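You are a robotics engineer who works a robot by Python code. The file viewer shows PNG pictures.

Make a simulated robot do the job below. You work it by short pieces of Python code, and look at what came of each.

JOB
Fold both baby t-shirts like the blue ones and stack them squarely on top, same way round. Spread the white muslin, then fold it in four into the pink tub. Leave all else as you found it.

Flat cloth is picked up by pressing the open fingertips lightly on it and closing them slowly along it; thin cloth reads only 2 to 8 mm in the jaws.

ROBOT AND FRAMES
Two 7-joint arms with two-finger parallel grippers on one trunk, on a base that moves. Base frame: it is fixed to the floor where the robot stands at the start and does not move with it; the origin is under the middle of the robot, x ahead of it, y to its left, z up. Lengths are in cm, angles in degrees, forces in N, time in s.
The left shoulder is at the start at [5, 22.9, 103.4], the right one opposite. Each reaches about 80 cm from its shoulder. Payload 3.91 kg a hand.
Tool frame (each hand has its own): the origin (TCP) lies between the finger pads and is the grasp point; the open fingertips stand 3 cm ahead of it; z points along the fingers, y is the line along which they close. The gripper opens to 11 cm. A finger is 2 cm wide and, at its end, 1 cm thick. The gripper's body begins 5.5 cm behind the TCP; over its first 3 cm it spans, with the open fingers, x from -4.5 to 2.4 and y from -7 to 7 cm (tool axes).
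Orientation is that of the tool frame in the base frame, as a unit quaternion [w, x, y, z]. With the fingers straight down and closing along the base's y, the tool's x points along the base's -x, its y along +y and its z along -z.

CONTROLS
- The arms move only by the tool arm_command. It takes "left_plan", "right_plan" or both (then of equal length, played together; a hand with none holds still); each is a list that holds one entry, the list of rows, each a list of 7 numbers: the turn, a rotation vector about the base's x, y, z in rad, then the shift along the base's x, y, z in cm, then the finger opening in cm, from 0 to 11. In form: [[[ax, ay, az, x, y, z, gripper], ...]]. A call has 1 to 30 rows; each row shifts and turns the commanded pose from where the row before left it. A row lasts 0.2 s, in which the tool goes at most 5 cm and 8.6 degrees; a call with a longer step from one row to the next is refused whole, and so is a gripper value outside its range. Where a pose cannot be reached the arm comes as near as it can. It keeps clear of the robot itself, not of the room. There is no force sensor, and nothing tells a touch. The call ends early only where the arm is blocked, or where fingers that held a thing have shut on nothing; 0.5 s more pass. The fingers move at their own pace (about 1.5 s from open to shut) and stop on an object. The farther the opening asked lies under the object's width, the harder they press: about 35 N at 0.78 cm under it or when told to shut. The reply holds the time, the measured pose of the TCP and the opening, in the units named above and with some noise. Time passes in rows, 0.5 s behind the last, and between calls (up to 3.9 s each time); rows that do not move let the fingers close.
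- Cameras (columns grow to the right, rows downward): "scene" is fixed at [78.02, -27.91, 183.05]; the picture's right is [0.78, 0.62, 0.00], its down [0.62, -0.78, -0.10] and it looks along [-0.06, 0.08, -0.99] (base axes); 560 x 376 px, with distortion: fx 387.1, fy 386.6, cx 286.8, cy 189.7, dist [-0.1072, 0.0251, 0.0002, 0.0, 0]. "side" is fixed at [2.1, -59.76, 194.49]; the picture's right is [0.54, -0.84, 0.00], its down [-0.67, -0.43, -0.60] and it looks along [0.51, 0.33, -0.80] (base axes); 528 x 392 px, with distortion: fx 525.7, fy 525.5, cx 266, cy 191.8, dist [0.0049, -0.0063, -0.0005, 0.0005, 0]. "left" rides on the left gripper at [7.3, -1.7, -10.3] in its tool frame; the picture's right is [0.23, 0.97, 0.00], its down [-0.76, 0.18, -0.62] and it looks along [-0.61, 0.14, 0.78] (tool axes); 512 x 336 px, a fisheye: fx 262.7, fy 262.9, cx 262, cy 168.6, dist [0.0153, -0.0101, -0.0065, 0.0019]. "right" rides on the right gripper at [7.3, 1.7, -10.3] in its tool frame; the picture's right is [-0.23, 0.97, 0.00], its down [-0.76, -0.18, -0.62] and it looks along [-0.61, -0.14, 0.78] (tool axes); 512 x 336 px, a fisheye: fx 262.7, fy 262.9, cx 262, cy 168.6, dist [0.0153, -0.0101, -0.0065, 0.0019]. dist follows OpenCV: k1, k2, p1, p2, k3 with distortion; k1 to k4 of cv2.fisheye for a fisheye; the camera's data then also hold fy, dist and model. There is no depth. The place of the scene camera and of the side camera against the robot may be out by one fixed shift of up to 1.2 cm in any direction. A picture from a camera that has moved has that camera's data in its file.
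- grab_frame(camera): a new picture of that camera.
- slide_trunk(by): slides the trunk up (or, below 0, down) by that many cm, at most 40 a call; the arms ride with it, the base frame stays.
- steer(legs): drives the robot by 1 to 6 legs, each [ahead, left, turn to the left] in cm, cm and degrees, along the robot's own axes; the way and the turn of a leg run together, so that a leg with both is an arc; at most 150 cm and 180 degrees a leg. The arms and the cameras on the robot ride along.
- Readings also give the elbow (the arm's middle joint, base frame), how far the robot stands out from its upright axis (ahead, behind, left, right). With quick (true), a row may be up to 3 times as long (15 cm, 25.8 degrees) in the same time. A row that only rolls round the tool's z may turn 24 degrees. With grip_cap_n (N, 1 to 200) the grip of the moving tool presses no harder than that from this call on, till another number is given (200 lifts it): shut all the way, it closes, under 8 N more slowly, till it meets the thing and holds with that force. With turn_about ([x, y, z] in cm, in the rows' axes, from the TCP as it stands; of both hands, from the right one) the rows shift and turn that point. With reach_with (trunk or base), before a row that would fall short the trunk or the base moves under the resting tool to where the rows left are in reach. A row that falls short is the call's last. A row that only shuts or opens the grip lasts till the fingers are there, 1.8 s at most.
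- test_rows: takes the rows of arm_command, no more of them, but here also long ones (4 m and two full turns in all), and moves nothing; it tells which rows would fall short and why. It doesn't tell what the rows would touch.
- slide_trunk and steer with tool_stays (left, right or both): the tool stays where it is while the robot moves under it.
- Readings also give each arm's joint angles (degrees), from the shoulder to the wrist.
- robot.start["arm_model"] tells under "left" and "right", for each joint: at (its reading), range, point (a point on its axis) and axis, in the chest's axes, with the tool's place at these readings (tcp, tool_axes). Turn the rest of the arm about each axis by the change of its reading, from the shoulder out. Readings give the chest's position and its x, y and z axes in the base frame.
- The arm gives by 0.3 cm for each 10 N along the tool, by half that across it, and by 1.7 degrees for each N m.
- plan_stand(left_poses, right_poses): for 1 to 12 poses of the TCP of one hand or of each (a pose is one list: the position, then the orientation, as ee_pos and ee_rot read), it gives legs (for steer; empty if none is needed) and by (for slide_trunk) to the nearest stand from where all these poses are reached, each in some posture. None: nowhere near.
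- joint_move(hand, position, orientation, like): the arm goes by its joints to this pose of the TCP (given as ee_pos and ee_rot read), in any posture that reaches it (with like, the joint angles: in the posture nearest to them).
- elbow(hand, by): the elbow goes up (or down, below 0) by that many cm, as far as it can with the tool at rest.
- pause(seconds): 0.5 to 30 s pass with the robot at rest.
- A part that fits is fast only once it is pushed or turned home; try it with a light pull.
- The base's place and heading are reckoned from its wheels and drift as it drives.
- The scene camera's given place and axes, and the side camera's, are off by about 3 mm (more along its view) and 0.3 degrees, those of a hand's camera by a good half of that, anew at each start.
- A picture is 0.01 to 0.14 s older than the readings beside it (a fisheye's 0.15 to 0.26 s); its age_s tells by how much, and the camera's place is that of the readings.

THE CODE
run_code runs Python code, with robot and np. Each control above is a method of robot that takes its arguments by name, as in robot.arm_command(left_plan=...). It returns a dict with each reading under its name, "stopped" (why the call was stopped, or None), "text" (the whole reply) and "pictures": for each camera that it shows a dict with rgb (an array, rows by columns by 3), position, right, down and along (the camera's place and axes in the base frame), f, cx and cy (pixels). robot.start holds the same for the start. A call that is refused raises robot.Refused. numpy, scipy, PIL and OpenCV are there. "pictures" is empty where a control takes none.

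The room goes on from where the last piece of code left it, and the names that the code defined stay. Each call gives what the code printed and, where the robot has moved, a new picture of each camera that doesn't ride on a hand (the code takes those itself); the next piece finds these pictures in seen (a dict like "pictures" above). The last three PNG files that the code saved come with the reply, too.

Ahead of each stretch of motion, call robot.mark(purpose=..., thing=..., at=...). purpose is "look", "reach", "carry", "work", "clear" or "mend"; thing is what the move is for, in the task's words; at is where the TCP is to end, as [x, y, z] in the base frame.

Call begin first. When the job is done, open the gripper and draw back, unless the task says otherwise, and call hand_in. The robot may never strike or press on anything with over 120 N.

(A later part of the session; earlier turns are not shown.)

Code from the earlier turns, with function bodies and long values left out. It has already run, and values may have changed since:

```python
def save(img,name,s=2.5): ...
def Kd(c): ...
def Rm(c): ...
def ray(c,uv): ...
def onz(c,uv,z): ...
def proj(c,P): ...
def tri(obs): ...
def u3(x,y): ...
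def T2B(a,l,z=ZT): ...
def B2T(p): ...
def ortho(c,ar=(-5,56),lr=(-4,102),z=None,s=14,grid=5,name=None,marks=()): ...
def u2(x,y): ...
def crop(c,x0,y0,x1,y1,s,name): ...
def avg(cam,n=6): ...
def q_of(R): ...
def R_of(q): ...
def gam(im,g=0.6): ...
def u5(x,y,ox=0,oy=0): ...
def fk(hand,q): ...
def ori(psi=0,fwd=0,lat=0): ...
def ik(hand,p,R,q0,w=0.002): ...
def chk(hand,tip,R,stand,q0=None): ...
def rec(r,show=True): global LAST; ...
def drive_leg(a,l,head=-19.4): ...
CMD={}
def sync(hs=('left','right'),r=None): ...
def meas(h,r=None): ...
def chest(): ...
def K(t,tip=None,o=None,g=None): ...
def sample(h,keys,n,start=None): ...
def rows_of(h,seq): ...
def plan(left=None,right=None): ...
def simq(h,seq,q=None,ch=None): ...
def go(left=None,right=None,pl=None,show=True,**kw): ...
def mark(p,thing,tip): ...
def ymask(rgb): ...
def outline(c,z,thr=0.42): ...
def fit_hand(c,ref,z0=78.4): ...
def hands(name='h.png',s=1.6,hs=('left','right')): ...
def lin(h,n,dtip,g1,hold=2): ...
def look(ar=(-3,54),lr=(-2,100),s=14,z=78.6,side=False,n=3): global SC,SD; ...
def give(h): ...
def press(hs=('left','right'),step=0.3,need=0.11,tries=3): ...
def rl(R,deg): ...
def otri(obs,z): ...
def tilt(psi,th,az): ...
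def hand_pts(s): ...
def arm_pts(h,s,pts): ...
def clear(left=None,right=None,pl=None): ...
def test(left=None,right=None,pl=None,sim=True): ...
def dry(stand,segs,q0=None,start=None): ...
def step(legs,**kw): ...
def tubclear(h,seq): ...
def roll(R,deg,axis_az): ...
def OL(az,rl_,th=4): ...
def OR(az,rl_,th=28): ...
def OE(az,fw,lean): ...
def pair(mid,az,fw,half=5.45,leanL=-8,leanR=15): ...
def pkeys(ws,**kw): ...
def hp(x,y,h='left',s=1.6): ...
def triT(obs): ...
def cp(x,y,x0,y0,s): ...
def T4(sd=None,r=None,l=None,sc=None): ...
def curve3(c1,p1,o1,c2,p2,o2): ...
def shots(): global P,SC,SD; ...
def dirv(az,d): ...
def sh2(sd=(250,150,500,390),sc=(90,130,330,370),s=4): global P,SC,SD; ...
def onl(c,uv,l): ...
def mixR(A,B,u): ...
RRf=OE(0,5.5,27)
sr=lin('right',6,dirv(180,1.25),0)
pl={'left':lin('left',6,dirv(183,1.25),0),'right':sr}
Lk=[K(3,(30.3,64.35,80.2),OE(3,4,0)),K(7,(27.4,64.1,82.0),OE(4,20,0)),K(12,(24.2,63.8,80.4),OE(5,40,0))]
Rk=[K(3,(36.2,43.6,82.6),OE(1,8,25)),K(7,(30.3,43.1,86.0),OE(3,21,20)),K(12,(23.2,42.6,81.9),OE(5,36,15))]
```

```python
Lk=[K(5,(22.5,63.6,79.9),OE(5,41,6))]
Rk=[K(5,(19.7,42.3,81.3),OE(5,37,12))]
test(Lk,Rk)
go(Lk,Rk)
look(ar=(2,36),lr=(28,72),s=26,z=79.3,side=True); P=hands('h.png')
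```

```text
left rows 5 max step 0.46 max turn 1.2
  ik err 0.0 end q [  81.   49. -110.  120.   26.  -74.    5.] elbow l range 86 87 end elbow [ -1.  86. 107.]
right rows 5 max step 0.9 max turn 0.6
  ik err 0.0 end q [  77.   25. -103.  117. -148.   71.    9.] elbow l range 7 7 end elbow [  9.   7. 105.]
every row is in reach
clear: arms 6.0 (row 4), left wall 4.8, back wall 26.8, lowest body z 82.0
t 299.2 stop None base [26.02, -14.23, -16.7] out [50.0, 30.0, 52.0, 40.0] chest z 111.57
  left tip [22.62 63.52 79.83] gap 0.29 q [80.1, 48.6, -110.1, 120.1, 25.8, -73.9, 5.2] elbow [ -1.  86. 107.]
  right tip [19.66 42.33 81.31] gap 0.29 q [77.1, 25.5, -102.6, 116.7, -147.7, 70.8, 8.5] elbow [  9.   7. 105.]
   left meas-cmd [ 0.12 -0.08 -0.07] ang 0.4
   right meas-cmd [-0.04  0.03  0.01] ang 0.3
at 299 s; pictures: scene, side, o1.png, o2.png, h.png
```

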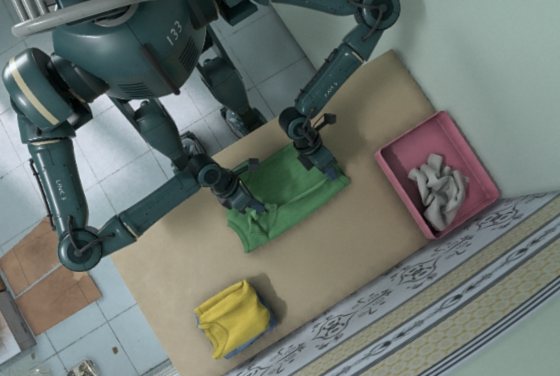

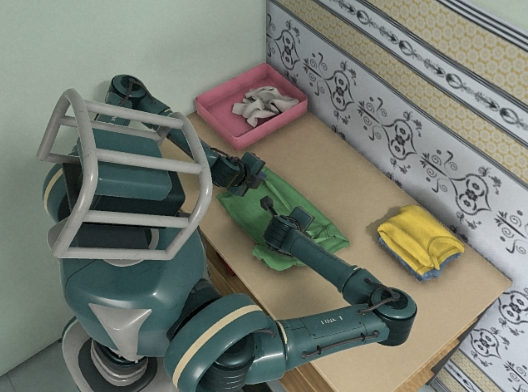

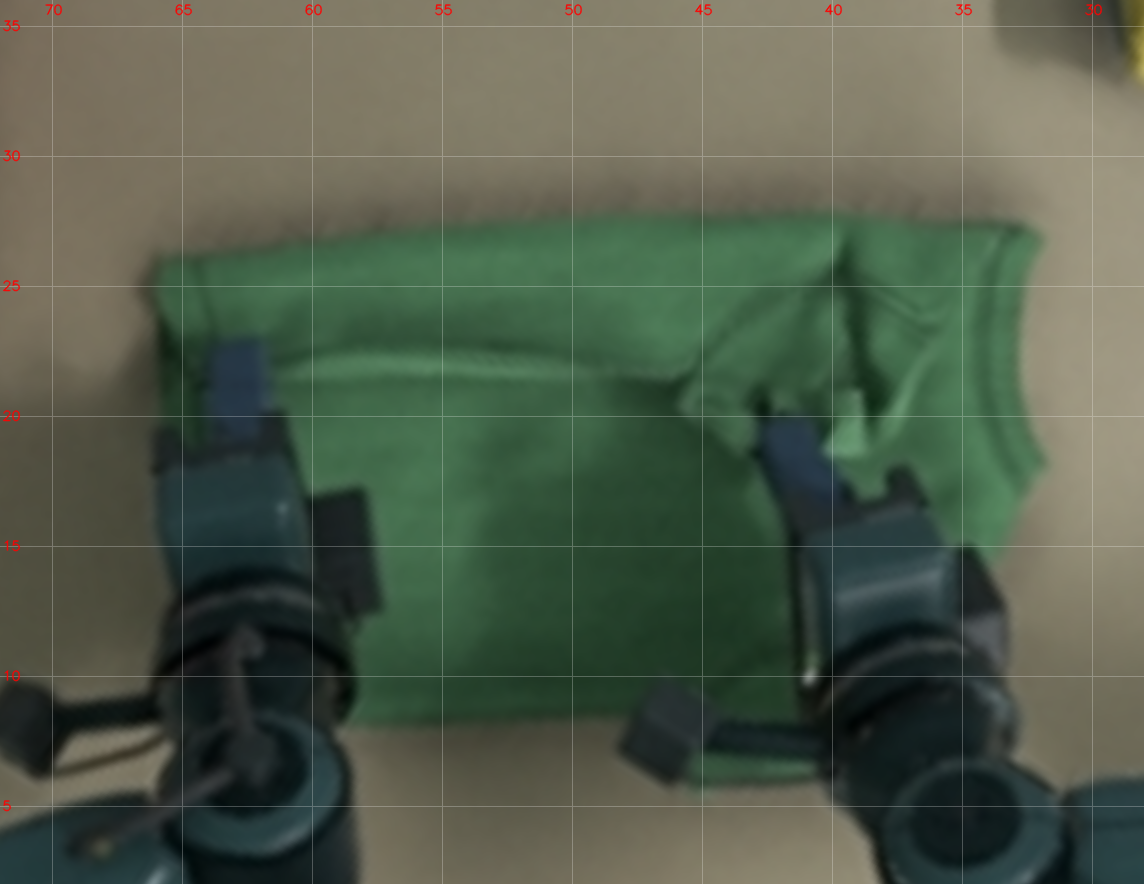

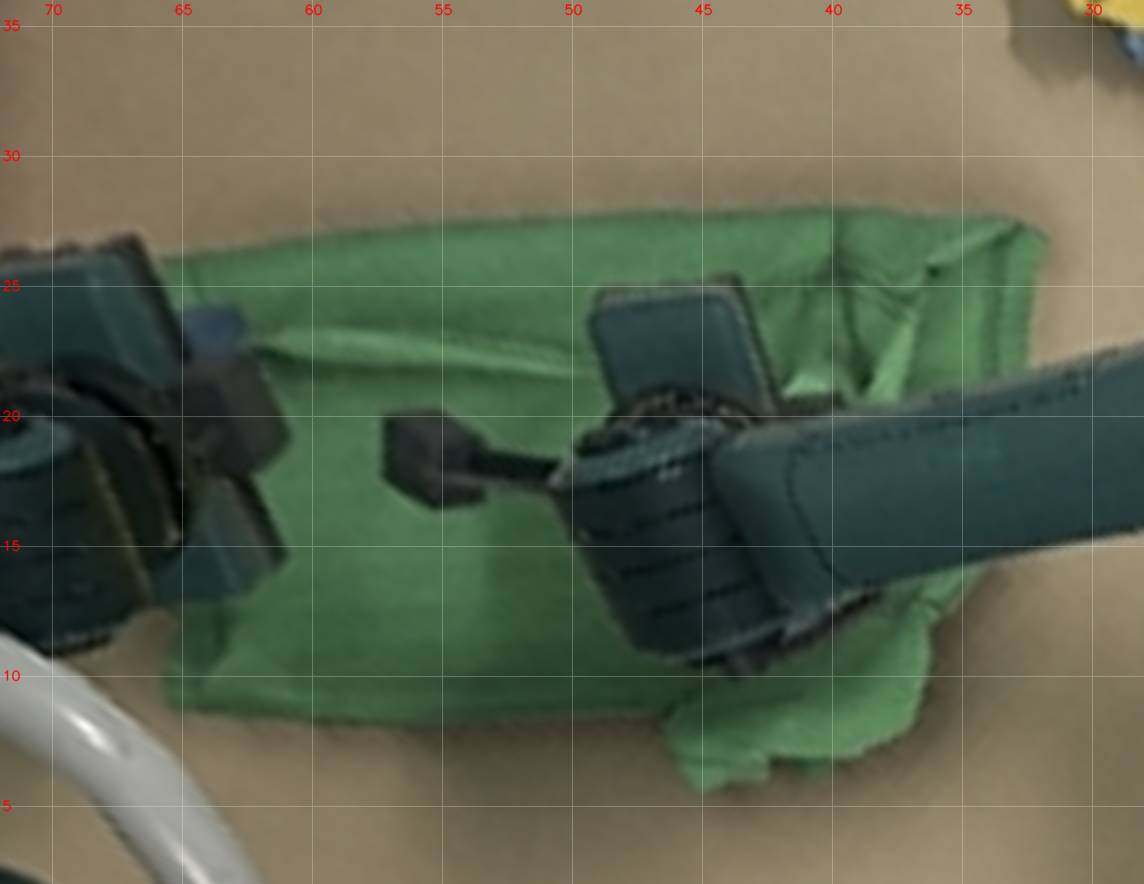

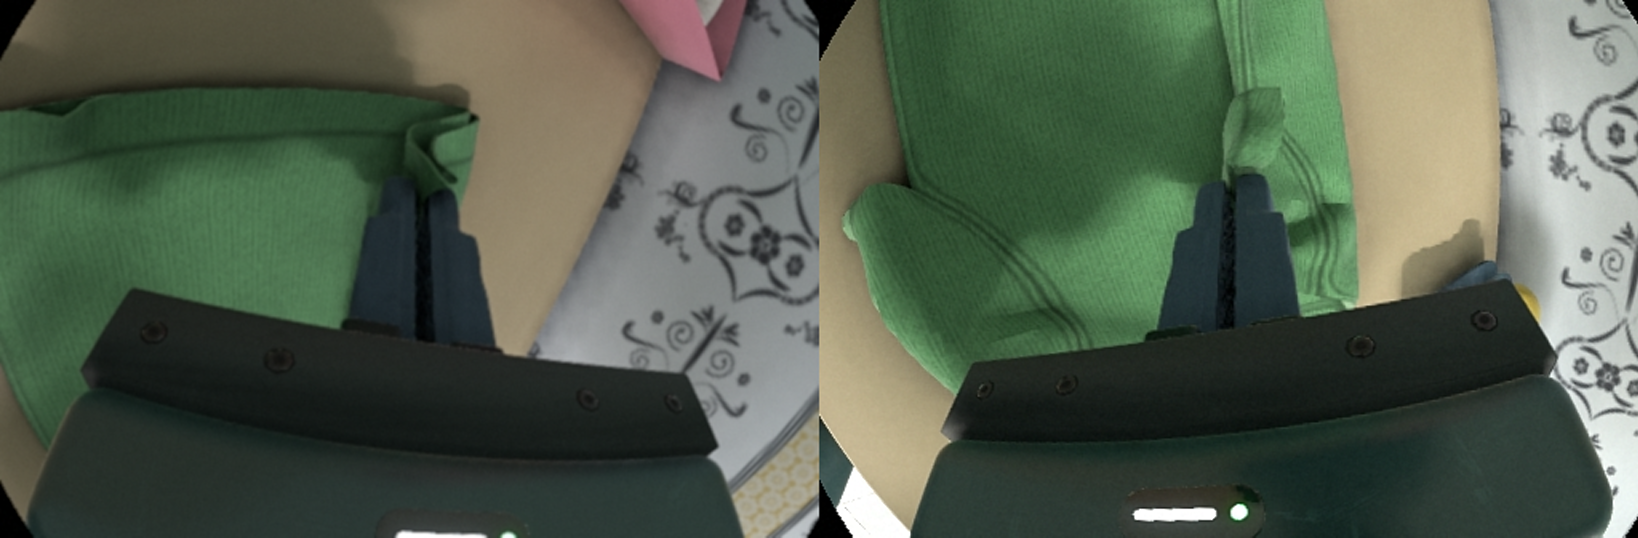

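```python
RLn=OE(0,4,18); RRn=OE(0,4,8)
cl,cr=CMD['left']['R'],CMD['right']['R']
Lk=[K(3,(22.1,63.5,80.5),None,2.8),K(6,(19.5,63.3,84),OE(4,32,10),2.8),K(13,(10.0,63.0,82.0),RLn,2.8)]
Rk=[K(3,(19.3,42.3,81.6),None,2.8),K(6,(16.8,42.3,85.5),OE(4,30,11),2.8),K(13,(6.0,42.8,85.5),RRn,2.8)]
test(Lk,Rk)
```

```text
left rows 13 max step 1.89 max turn 4.1
  ik err 0.0 end q [  88.   44. -106.  124.   72.  -94.  -10.] elbow l range 84 87 end elbow [  1.  84. 110.]
right rows 13 max step 2.08 max turn 3.8
  ik err 0.0 end q [  80.   20.  -90.  122. -105.   85.   15.] elbow l range 7 10 end elbow [ 10.  10. 107.]
every row is in reach
clear: arms -0.0 (row 12), left wall 5.6, back wall 27.6, lowest body z 82.0
at 299 s; pictures: scene, side
```

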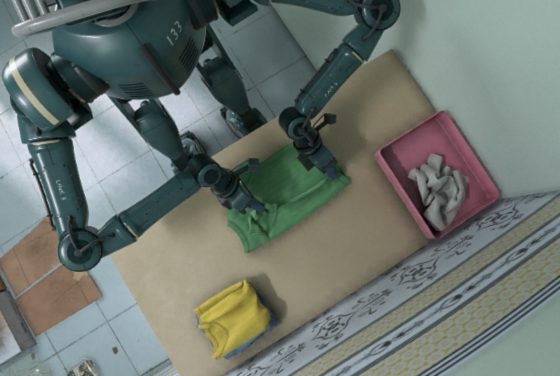

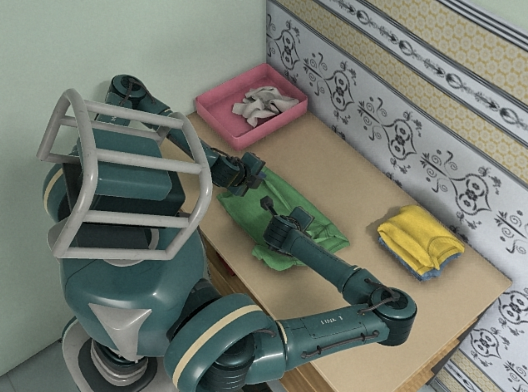

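```python
RLn=OE(0,4,13); RRn=OE(0,4,22)
Lk=[K(3,(22.1,63.5,80.5),None,2.8),K(6,(19.5,63.4,84),OE(4,32,8),2.8),K(13,(10.0,63.4,82.0),RLn,2.8)]
Rk=[K(3,(19.3,42.3,81.6),None,2.8),K(6,(16.8,42.2,85.5),OE(4,30,15),2.8),K(13,(5.5,41.5,85.0),RRn,2.8)]
test(Lk,Rk)
```

```text
left rows 13 max step 1.9 max turn 4.1
  ik err 0.0 end q [  89.   48. -106.  125.   72.  -89.  -13.] elbow l range 86 87 end elbow [ -1.  86. 111.]
right rows 13 max step 2.06 max turn 3.8
  ik err 0.0 end q [  77.   33.  -92.  131. -112.   69.   11.] elbow l range 3 7 end elbow [  7.   3. 106.]
every row is in reach
clear: arms 5.9 (row 2), left wall 5.2, back wall 27.6, lowest body z 82.0
at 299 s; pictures: scene, side
```

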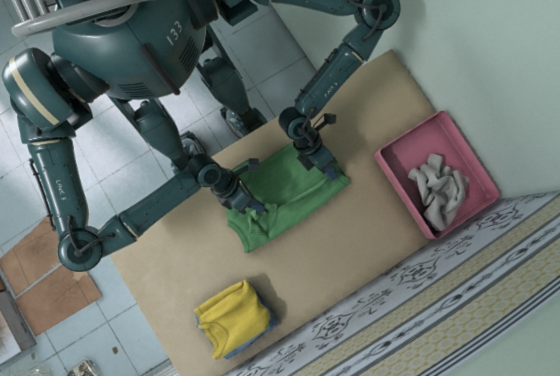

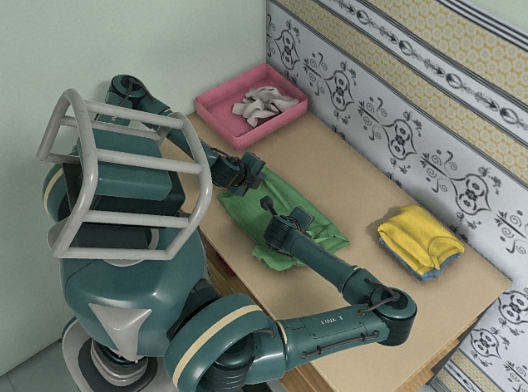

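```python
mark('reach','green t-shirt',(10,63.5,77.8))
go(Lk,Rk)
PR=avg('right',3); PL=avg('left',3)
a=ortho(PR,(-2,26),(32,54),z=78.4,s=32,grid=2); b=ortho(PL,(0,28),(50,72),z=78.2,s=32,grid=2)
save(np.hstack([b,a]),'h.png',1)
look(ar=(-2,36),lr=(28,72),s=24,z=79.3,side=True)
```

```text
t 302.3 stop None base [26.02, -14.23, -16.7] out [42.0, 30.0, 51.0, 44.0] chest z 111.57
  left tip [10.08 63.32 81.99] gap 2.76 q [88.9, 48.1, -105.9, 125.0, 72.5, -88.6, -12.9] elbow [ -1.  86. 111.]
  right tip [ 5.46 41.55 85.  ] gap 2.85 q [78.2, 33.2, -92.4, 130.8, -111.4, 68.9, 11.6] elbow [  8.   3. 106.]
   left meas-cmd [ 0.08 -0.08 -0.01] ang 0.2
   right meas-cmd [-0.04  0.05  0.  ] ang 0.3
at 302 s; pictures: scene, side, h.png, o1.png, o2.png
```

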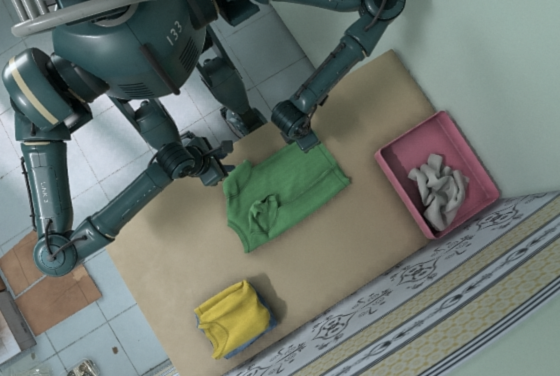

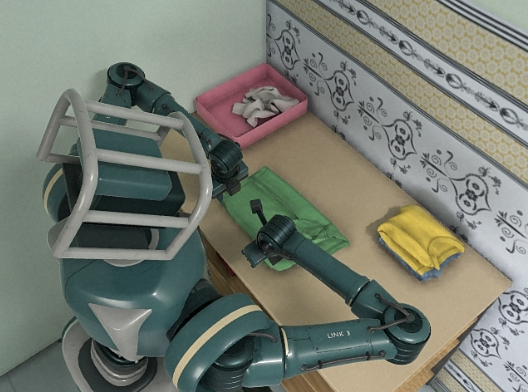

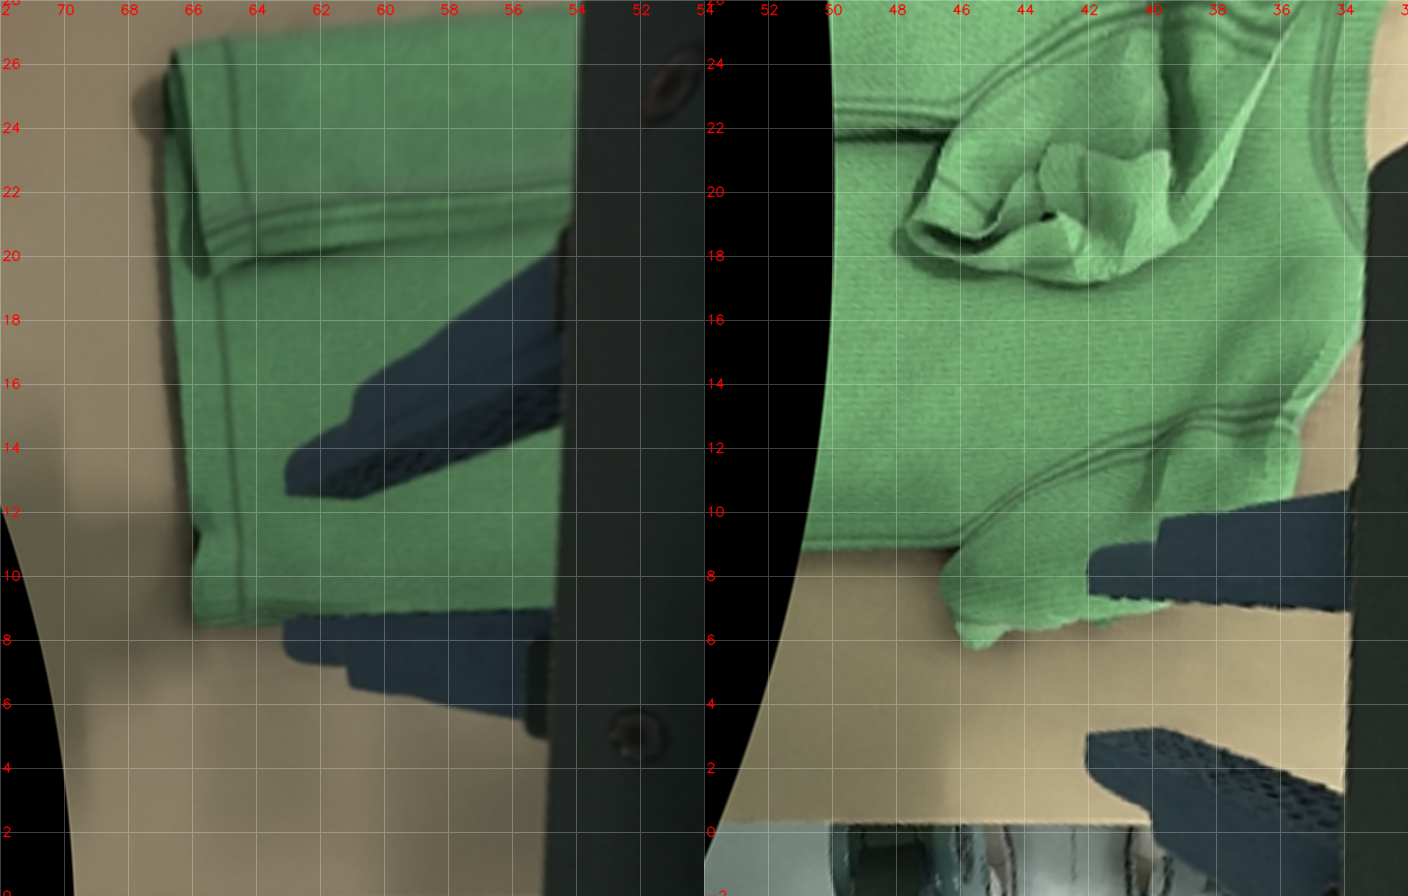

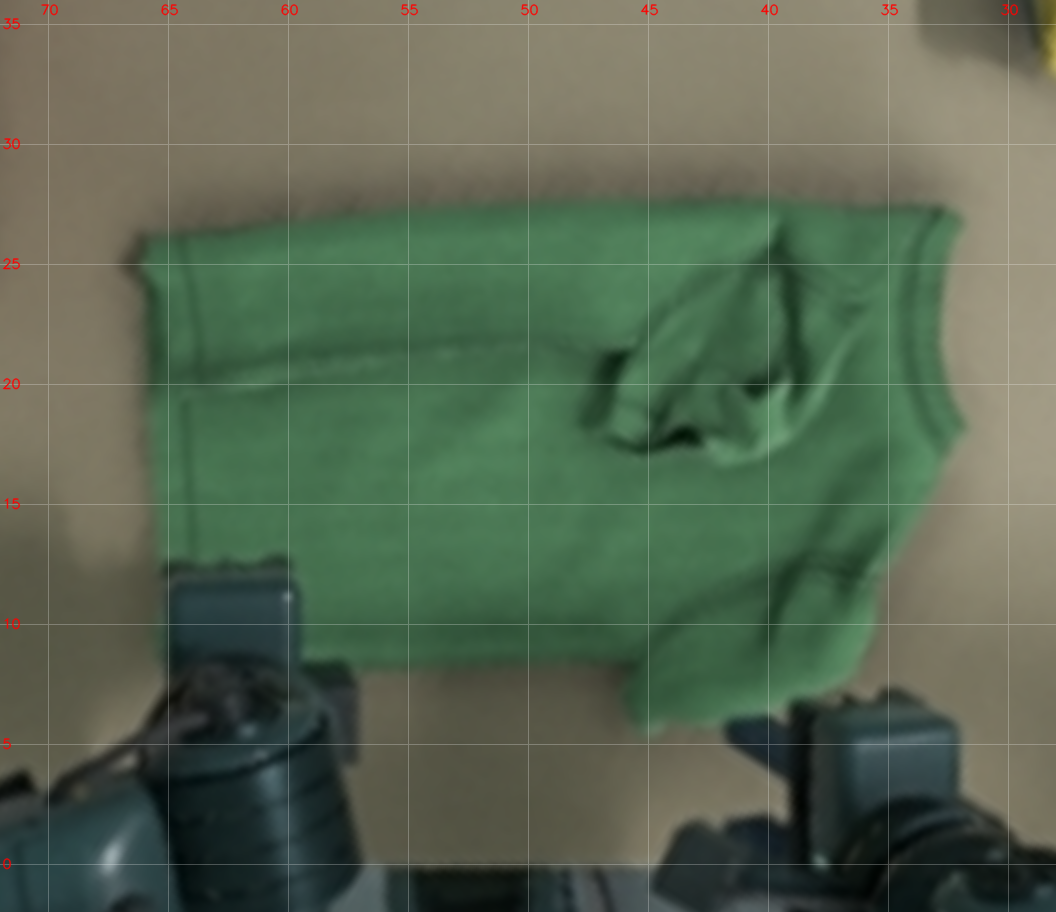

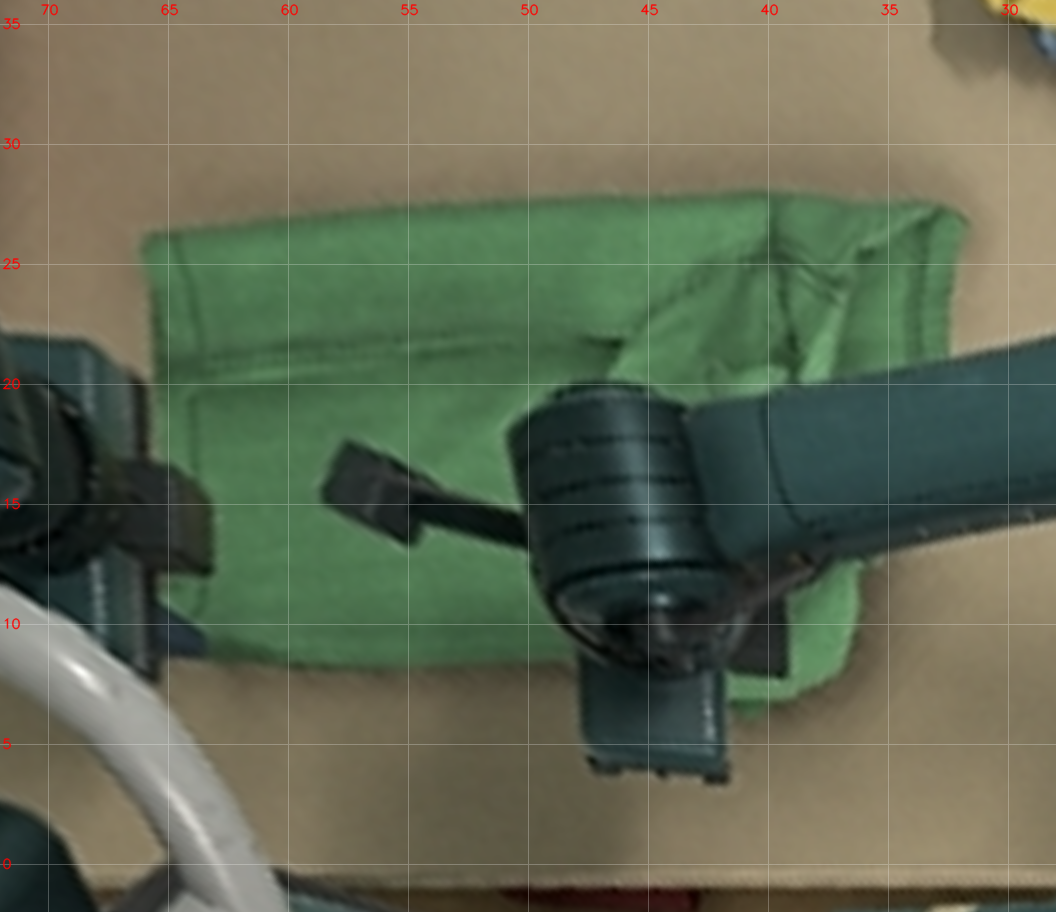

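```python
Lk=[K(6,(9.55,64.1,77.75),RLn,2.8)]; Rk=[K(2,(6.6,43.0,83.5),RRn,3.4),K(6,(6.6,44.2,78.15),RRn,3.4)]
test(Lk,Rk); go(Lk,Rk); press(step=0.2)
P=hands('h.png')
```

```text
left rows 6 max step 0.88 max turn 0.0
  ik err 0.0 end q [  84.   48. -109.  123.   66.  -84.  -13.] elbow l range 86 86 end elbow [ -1.  86. 109.]
right rows 6 max step 1.64 max turn 0.0
  ik err 0.0 end q [  71.   27.  -98.  121. -121.   64.   10.] elbow l range 4 6 end elbow [  8.   6. 102.]
every row is in reach
clear: arms 5.3 (row 3), left wall 5.9, back wall 35.4, lowest body z 84.3
t 304.0 stop None base [26.02, -14.23, -16.7] out [41.0, 30.0, 51.0, 41.0] chest z 111.62
  left tip [ 9.68 64.04 78.04] gap 2.74 q [84.0, 48.3, -108.7, 123.1, 66.3, -85.0, -12.7] elbow [ -1.  86. 109.]
  right tip [ 6.58 44.22 78.39] gap 3.45 q [70.7, 27.4, -97.5, 121.1, -120.8, 64.1, 10.0] elbow [  8.   6. 102.]
   left meas-cmd [ 0.13 -0.06  0.29] ang 0.4
   right meas-cmd [-0.02  0.02  0.24] ang 0.2
{'left': (0.29, array([ 9.68, 64.04, 78.04])), 'right': (0.24, array([ 6.58, 44.22, 78.39]))}
at 304 s; pictures: scene, side, h.png
```

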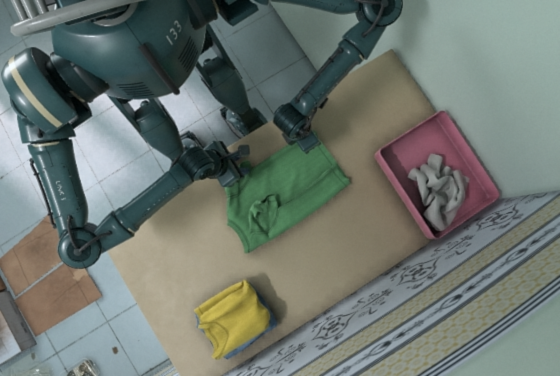

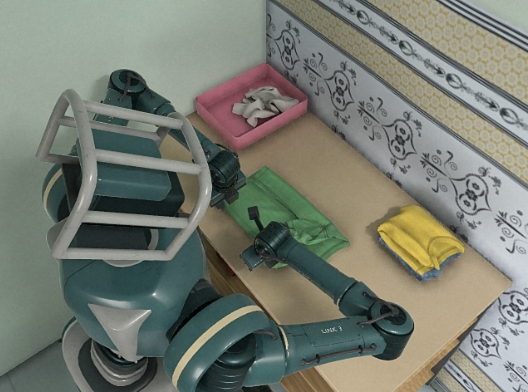

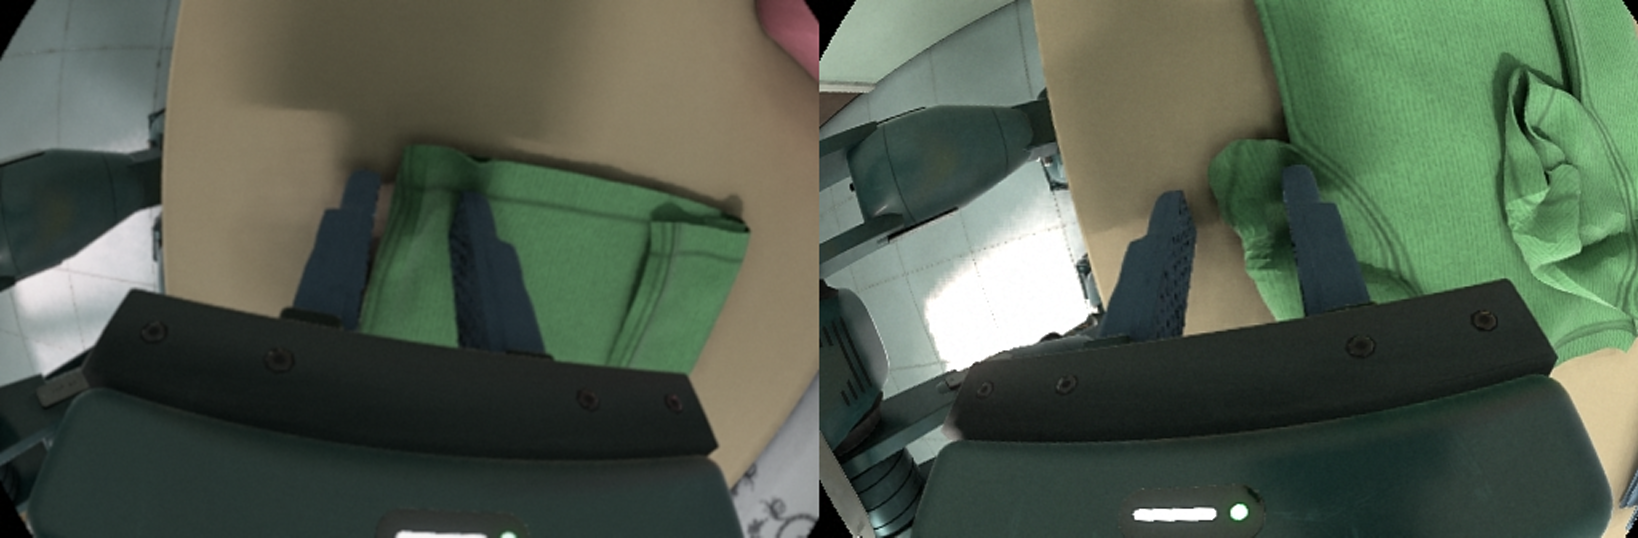

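```python
go(pl={'left':lin('left',6,dirv(0,1.25)+[0,0,0.05],0),'right':lin('right',6,dirv(0,1.55),0)}); P=hands('h.png')
```

```text
t 305.7 stop None base [26.02, -14.23, -16.7] out [42.0, 30.0, 51.0, 41.0] chest z 111.53
  left tip [10.83 64.05 78.03] gap 0.44 q [85.2, 47.6, -109.4, 121.0, 67.2, -83.6, -14.2] elbow [ -1.  86. 109.]
  right tip [ 7.95 44.26 78.45] gap 0.32 q [71.2, 27.8, -96.8, 119.0, -119.1, 63.0, 7.1] elbow [  8.   6. 102.]
   left meas-cmd [ 0.03 -0.05  0.23] ang 0.2
   right meas-cmd [-0.2   0.06  0.3 ] ang 0.4
at 306 s; pictures: scene, side, h.png
```

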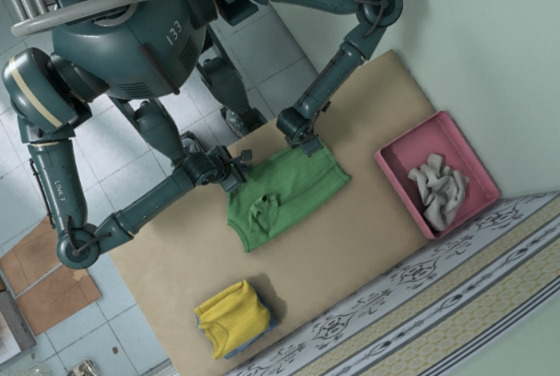

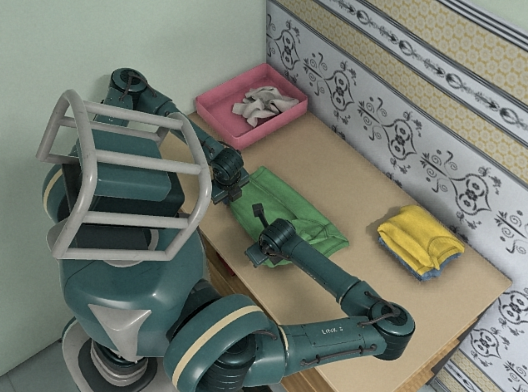

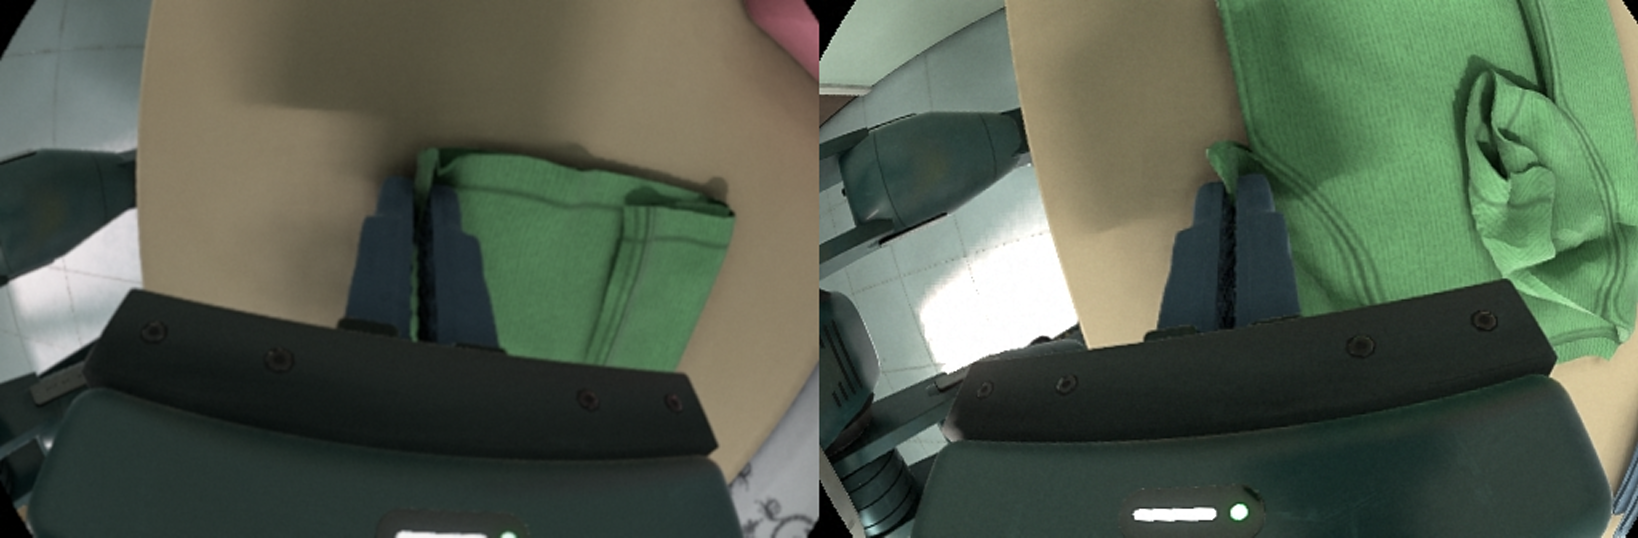

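```python
Lk=[K(3,(11.3,64.1,80.3),OE(0,-3,13)),K(7,(13.9,64.1,81.7),OE(0,-19,12)),K(12,(17.2,64.0,80.3),OE(0,-40,10))]
Rk=[K(3,(9.0,44.2,81.8),OE(0,-2,22)),K(7,(13.2,44.1,84.3),OE(0,-16,22)),K(12,(19.0,44.0,82.3),OE(0,-33,22))]
test(Lk,Rk)
```

```text
left rows 12 max step 1.08 max turn 4.2
  ik err 0.0 end q [  81.   23. -104.   59.  105. -110.  -59.] elbow l range 75 86 end elbow [  7.  75. 107.]
right rows 12 max step 1.63 max turn 3.5
  ik err 0.0 end q [ 72.  13. -82.  62. -68.  88. -35.] elbow l range 6 14 end elbow [ 10.  14. 102.]
every row is in reach
clear: arms 5.4 (row 2), left wall 6.4, back wall 14.9, lowest body z 82.3
at 306 s; pictures: scene, side
```

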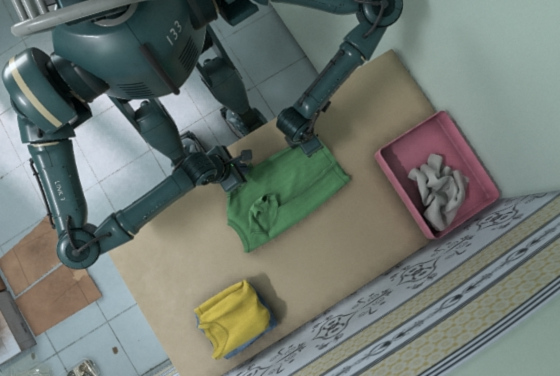

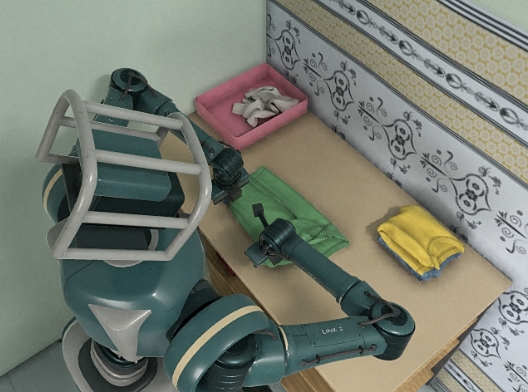

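```python
tc=tubclear('left',plan(Lk,Rk)['left']); print('tub',tc)
if tc>1.5:
    mark('work','green t-shirt',(18,64,80))
    go(Lk,Rk)
    look(ar=(2,36),lr=(28,72),s=26,z=79.3,side=True); P=hands('h.png')
```

```text
tub 6.8
t 308.7 stop None base [26.02, -14.23, -16.7] out [63.0, 30.0, 40.0, 34.0] chest z 111.58
  left tip [17.22 63.91 80.29] gap 0.3 q [82.5, 22.6, -106.5, 60.2, 107.1, -108.4, -58.7] elbow [  7.  75. 107.]
  right tip [18.93 43.98 82.29] gap 0.31 q [73.1, 13.4, -83.7, 62.6, -66.9, 86.9, -34.8] elbow [ 10.  14. 103.]
   left meas-cmd [ 0.02 -0.09 -0.01] ang 0.4
   right meas-cmd [-0.07 -0.02 -0.01] ang 0.3
at 309 s; pictures: scene, side, o1.png, o2.png, h.png
```

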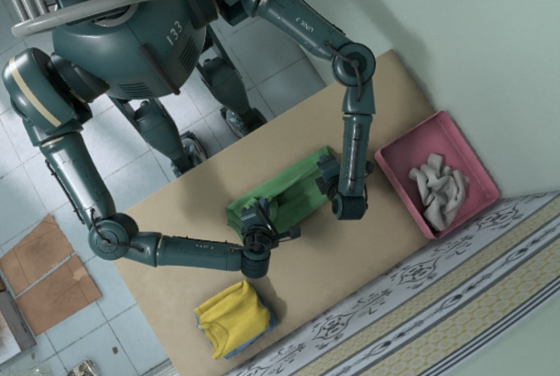

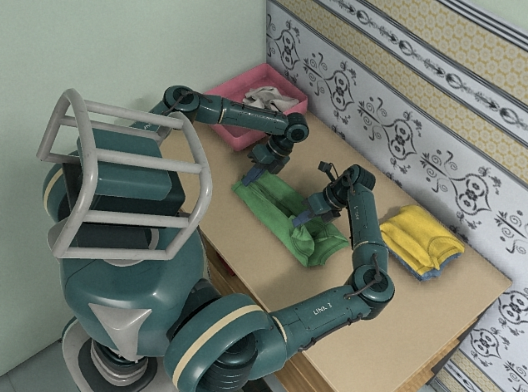

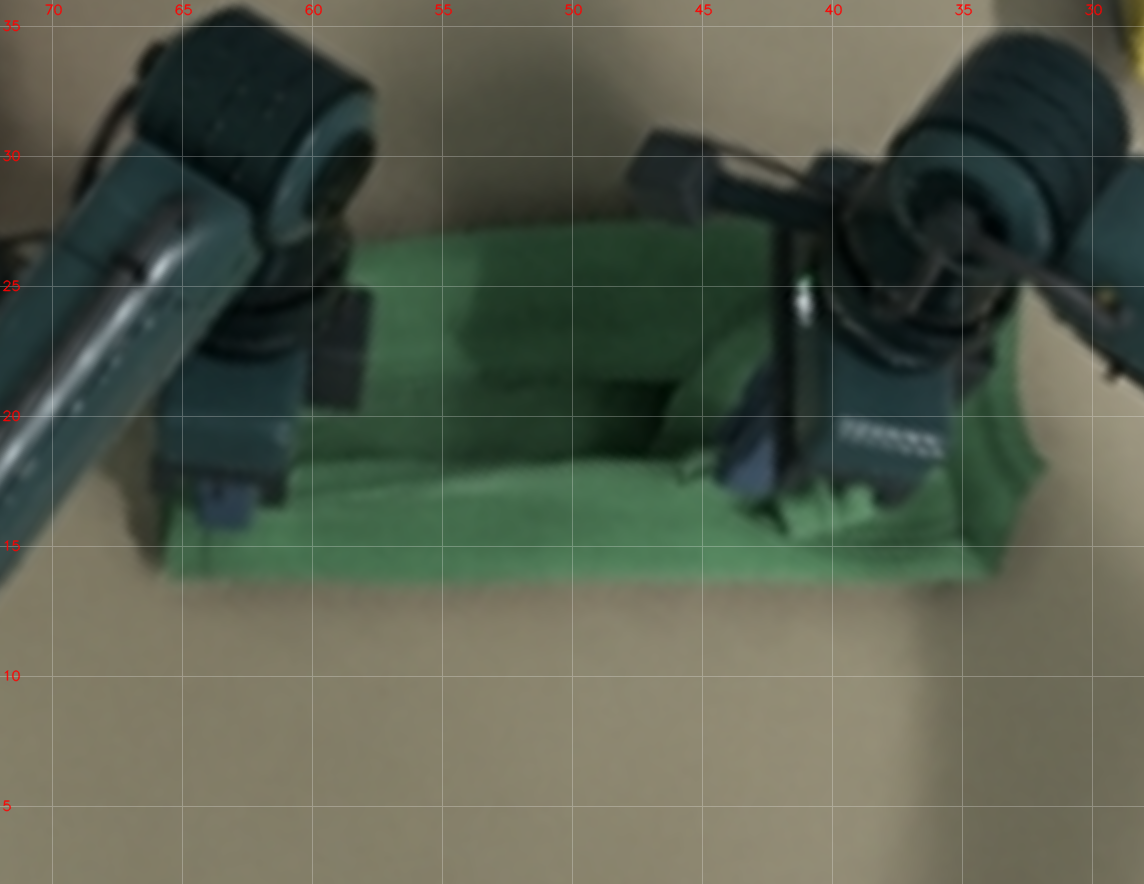

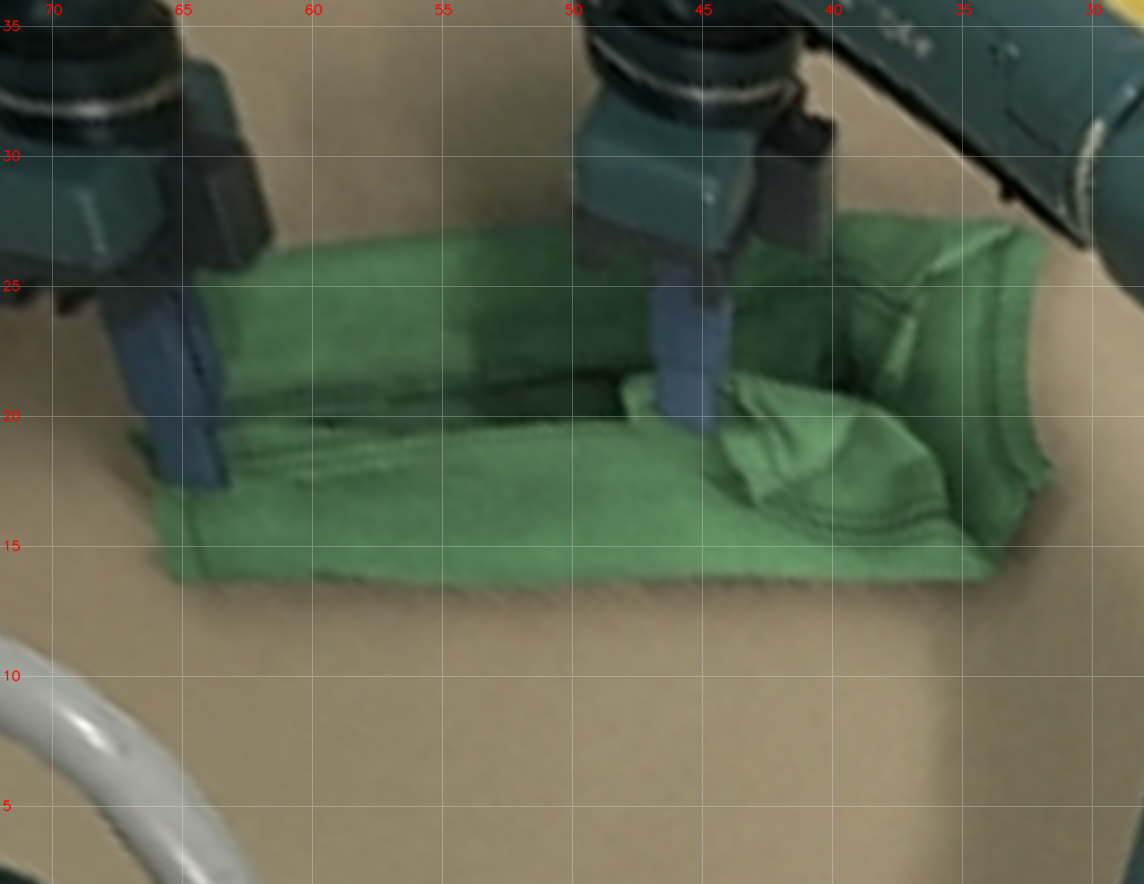

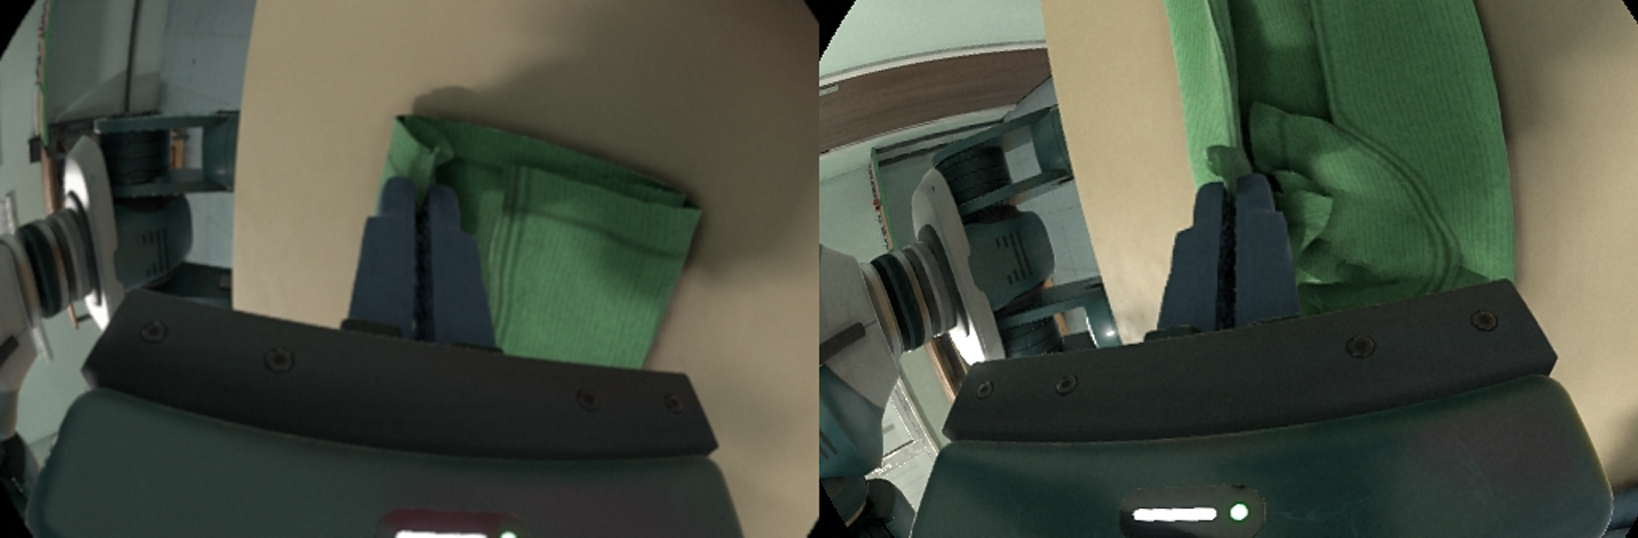

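```python
Lk=[K(3,(18.3,64.0,79.9),OE(0,-42,10)),K(6,(18.8,64.0,80.5),None,2.8),K(9,(21,64.3,84),OE(0,-30,8),2.8)]
Rk=[K(3,(19.9,44.0,81.4),OE(0,-33,22)),K(6,(20.4,44.0,82.0),None,2.8),K(9,(22.5,43,86),OE(0,-22,22),2.8)]
test(Lk,Rk); go(Lk,Rk)
look(ar=(2,36),lr=(28,72),s=26,z=79.3,side=True); P=hands('h.png')
```

```text
left rows 9 max step 1.86 max turn 4.1
  ik err 0.0 end q [  88.   25. -104.   62.  105. -105.  -58.] elbow l range 72 76 end elbow [  7.  76. 110.]
right rows 9 max step 2.08 max turn 3.7
  ik err 0.0 end q [ 78.  16. -83.  67. -71.  84. -35.] elbow l range 12 15 end elbow [ 10.  12. 106.]
every row is in reach
clear: arms 6.4 (row 0), left wall 16.2, back wall 12.7, lowest body z 81.6
t 311.0 stop None base [26.02, -14.23, -16.7] out [64.0, 30.0, 41.0, 36.0] chest z 111.57
  left tip [21.07 64.26 83.97] gap 2.81 q [87.3, 24.9, -103.0, 61.9, 104.3, -105.8, -57.7] elbow [  7.  76. 110.]
  right tip [22.41 42.98 85.94] gap 2.76 q [78.4, 16.5, -82.9, 67.4, -71.3, 84.2, -34.5] elbow [ 10.  12. 106.]
   left meas-cmd [ 0.07 -0.04 -0.03] ang 0.2
   right meas-cmd [-0.09 -0.02 -0.06] ang 0.1
at 311 s; pictures: scene, side, o1.png, o2.png, h.png
```

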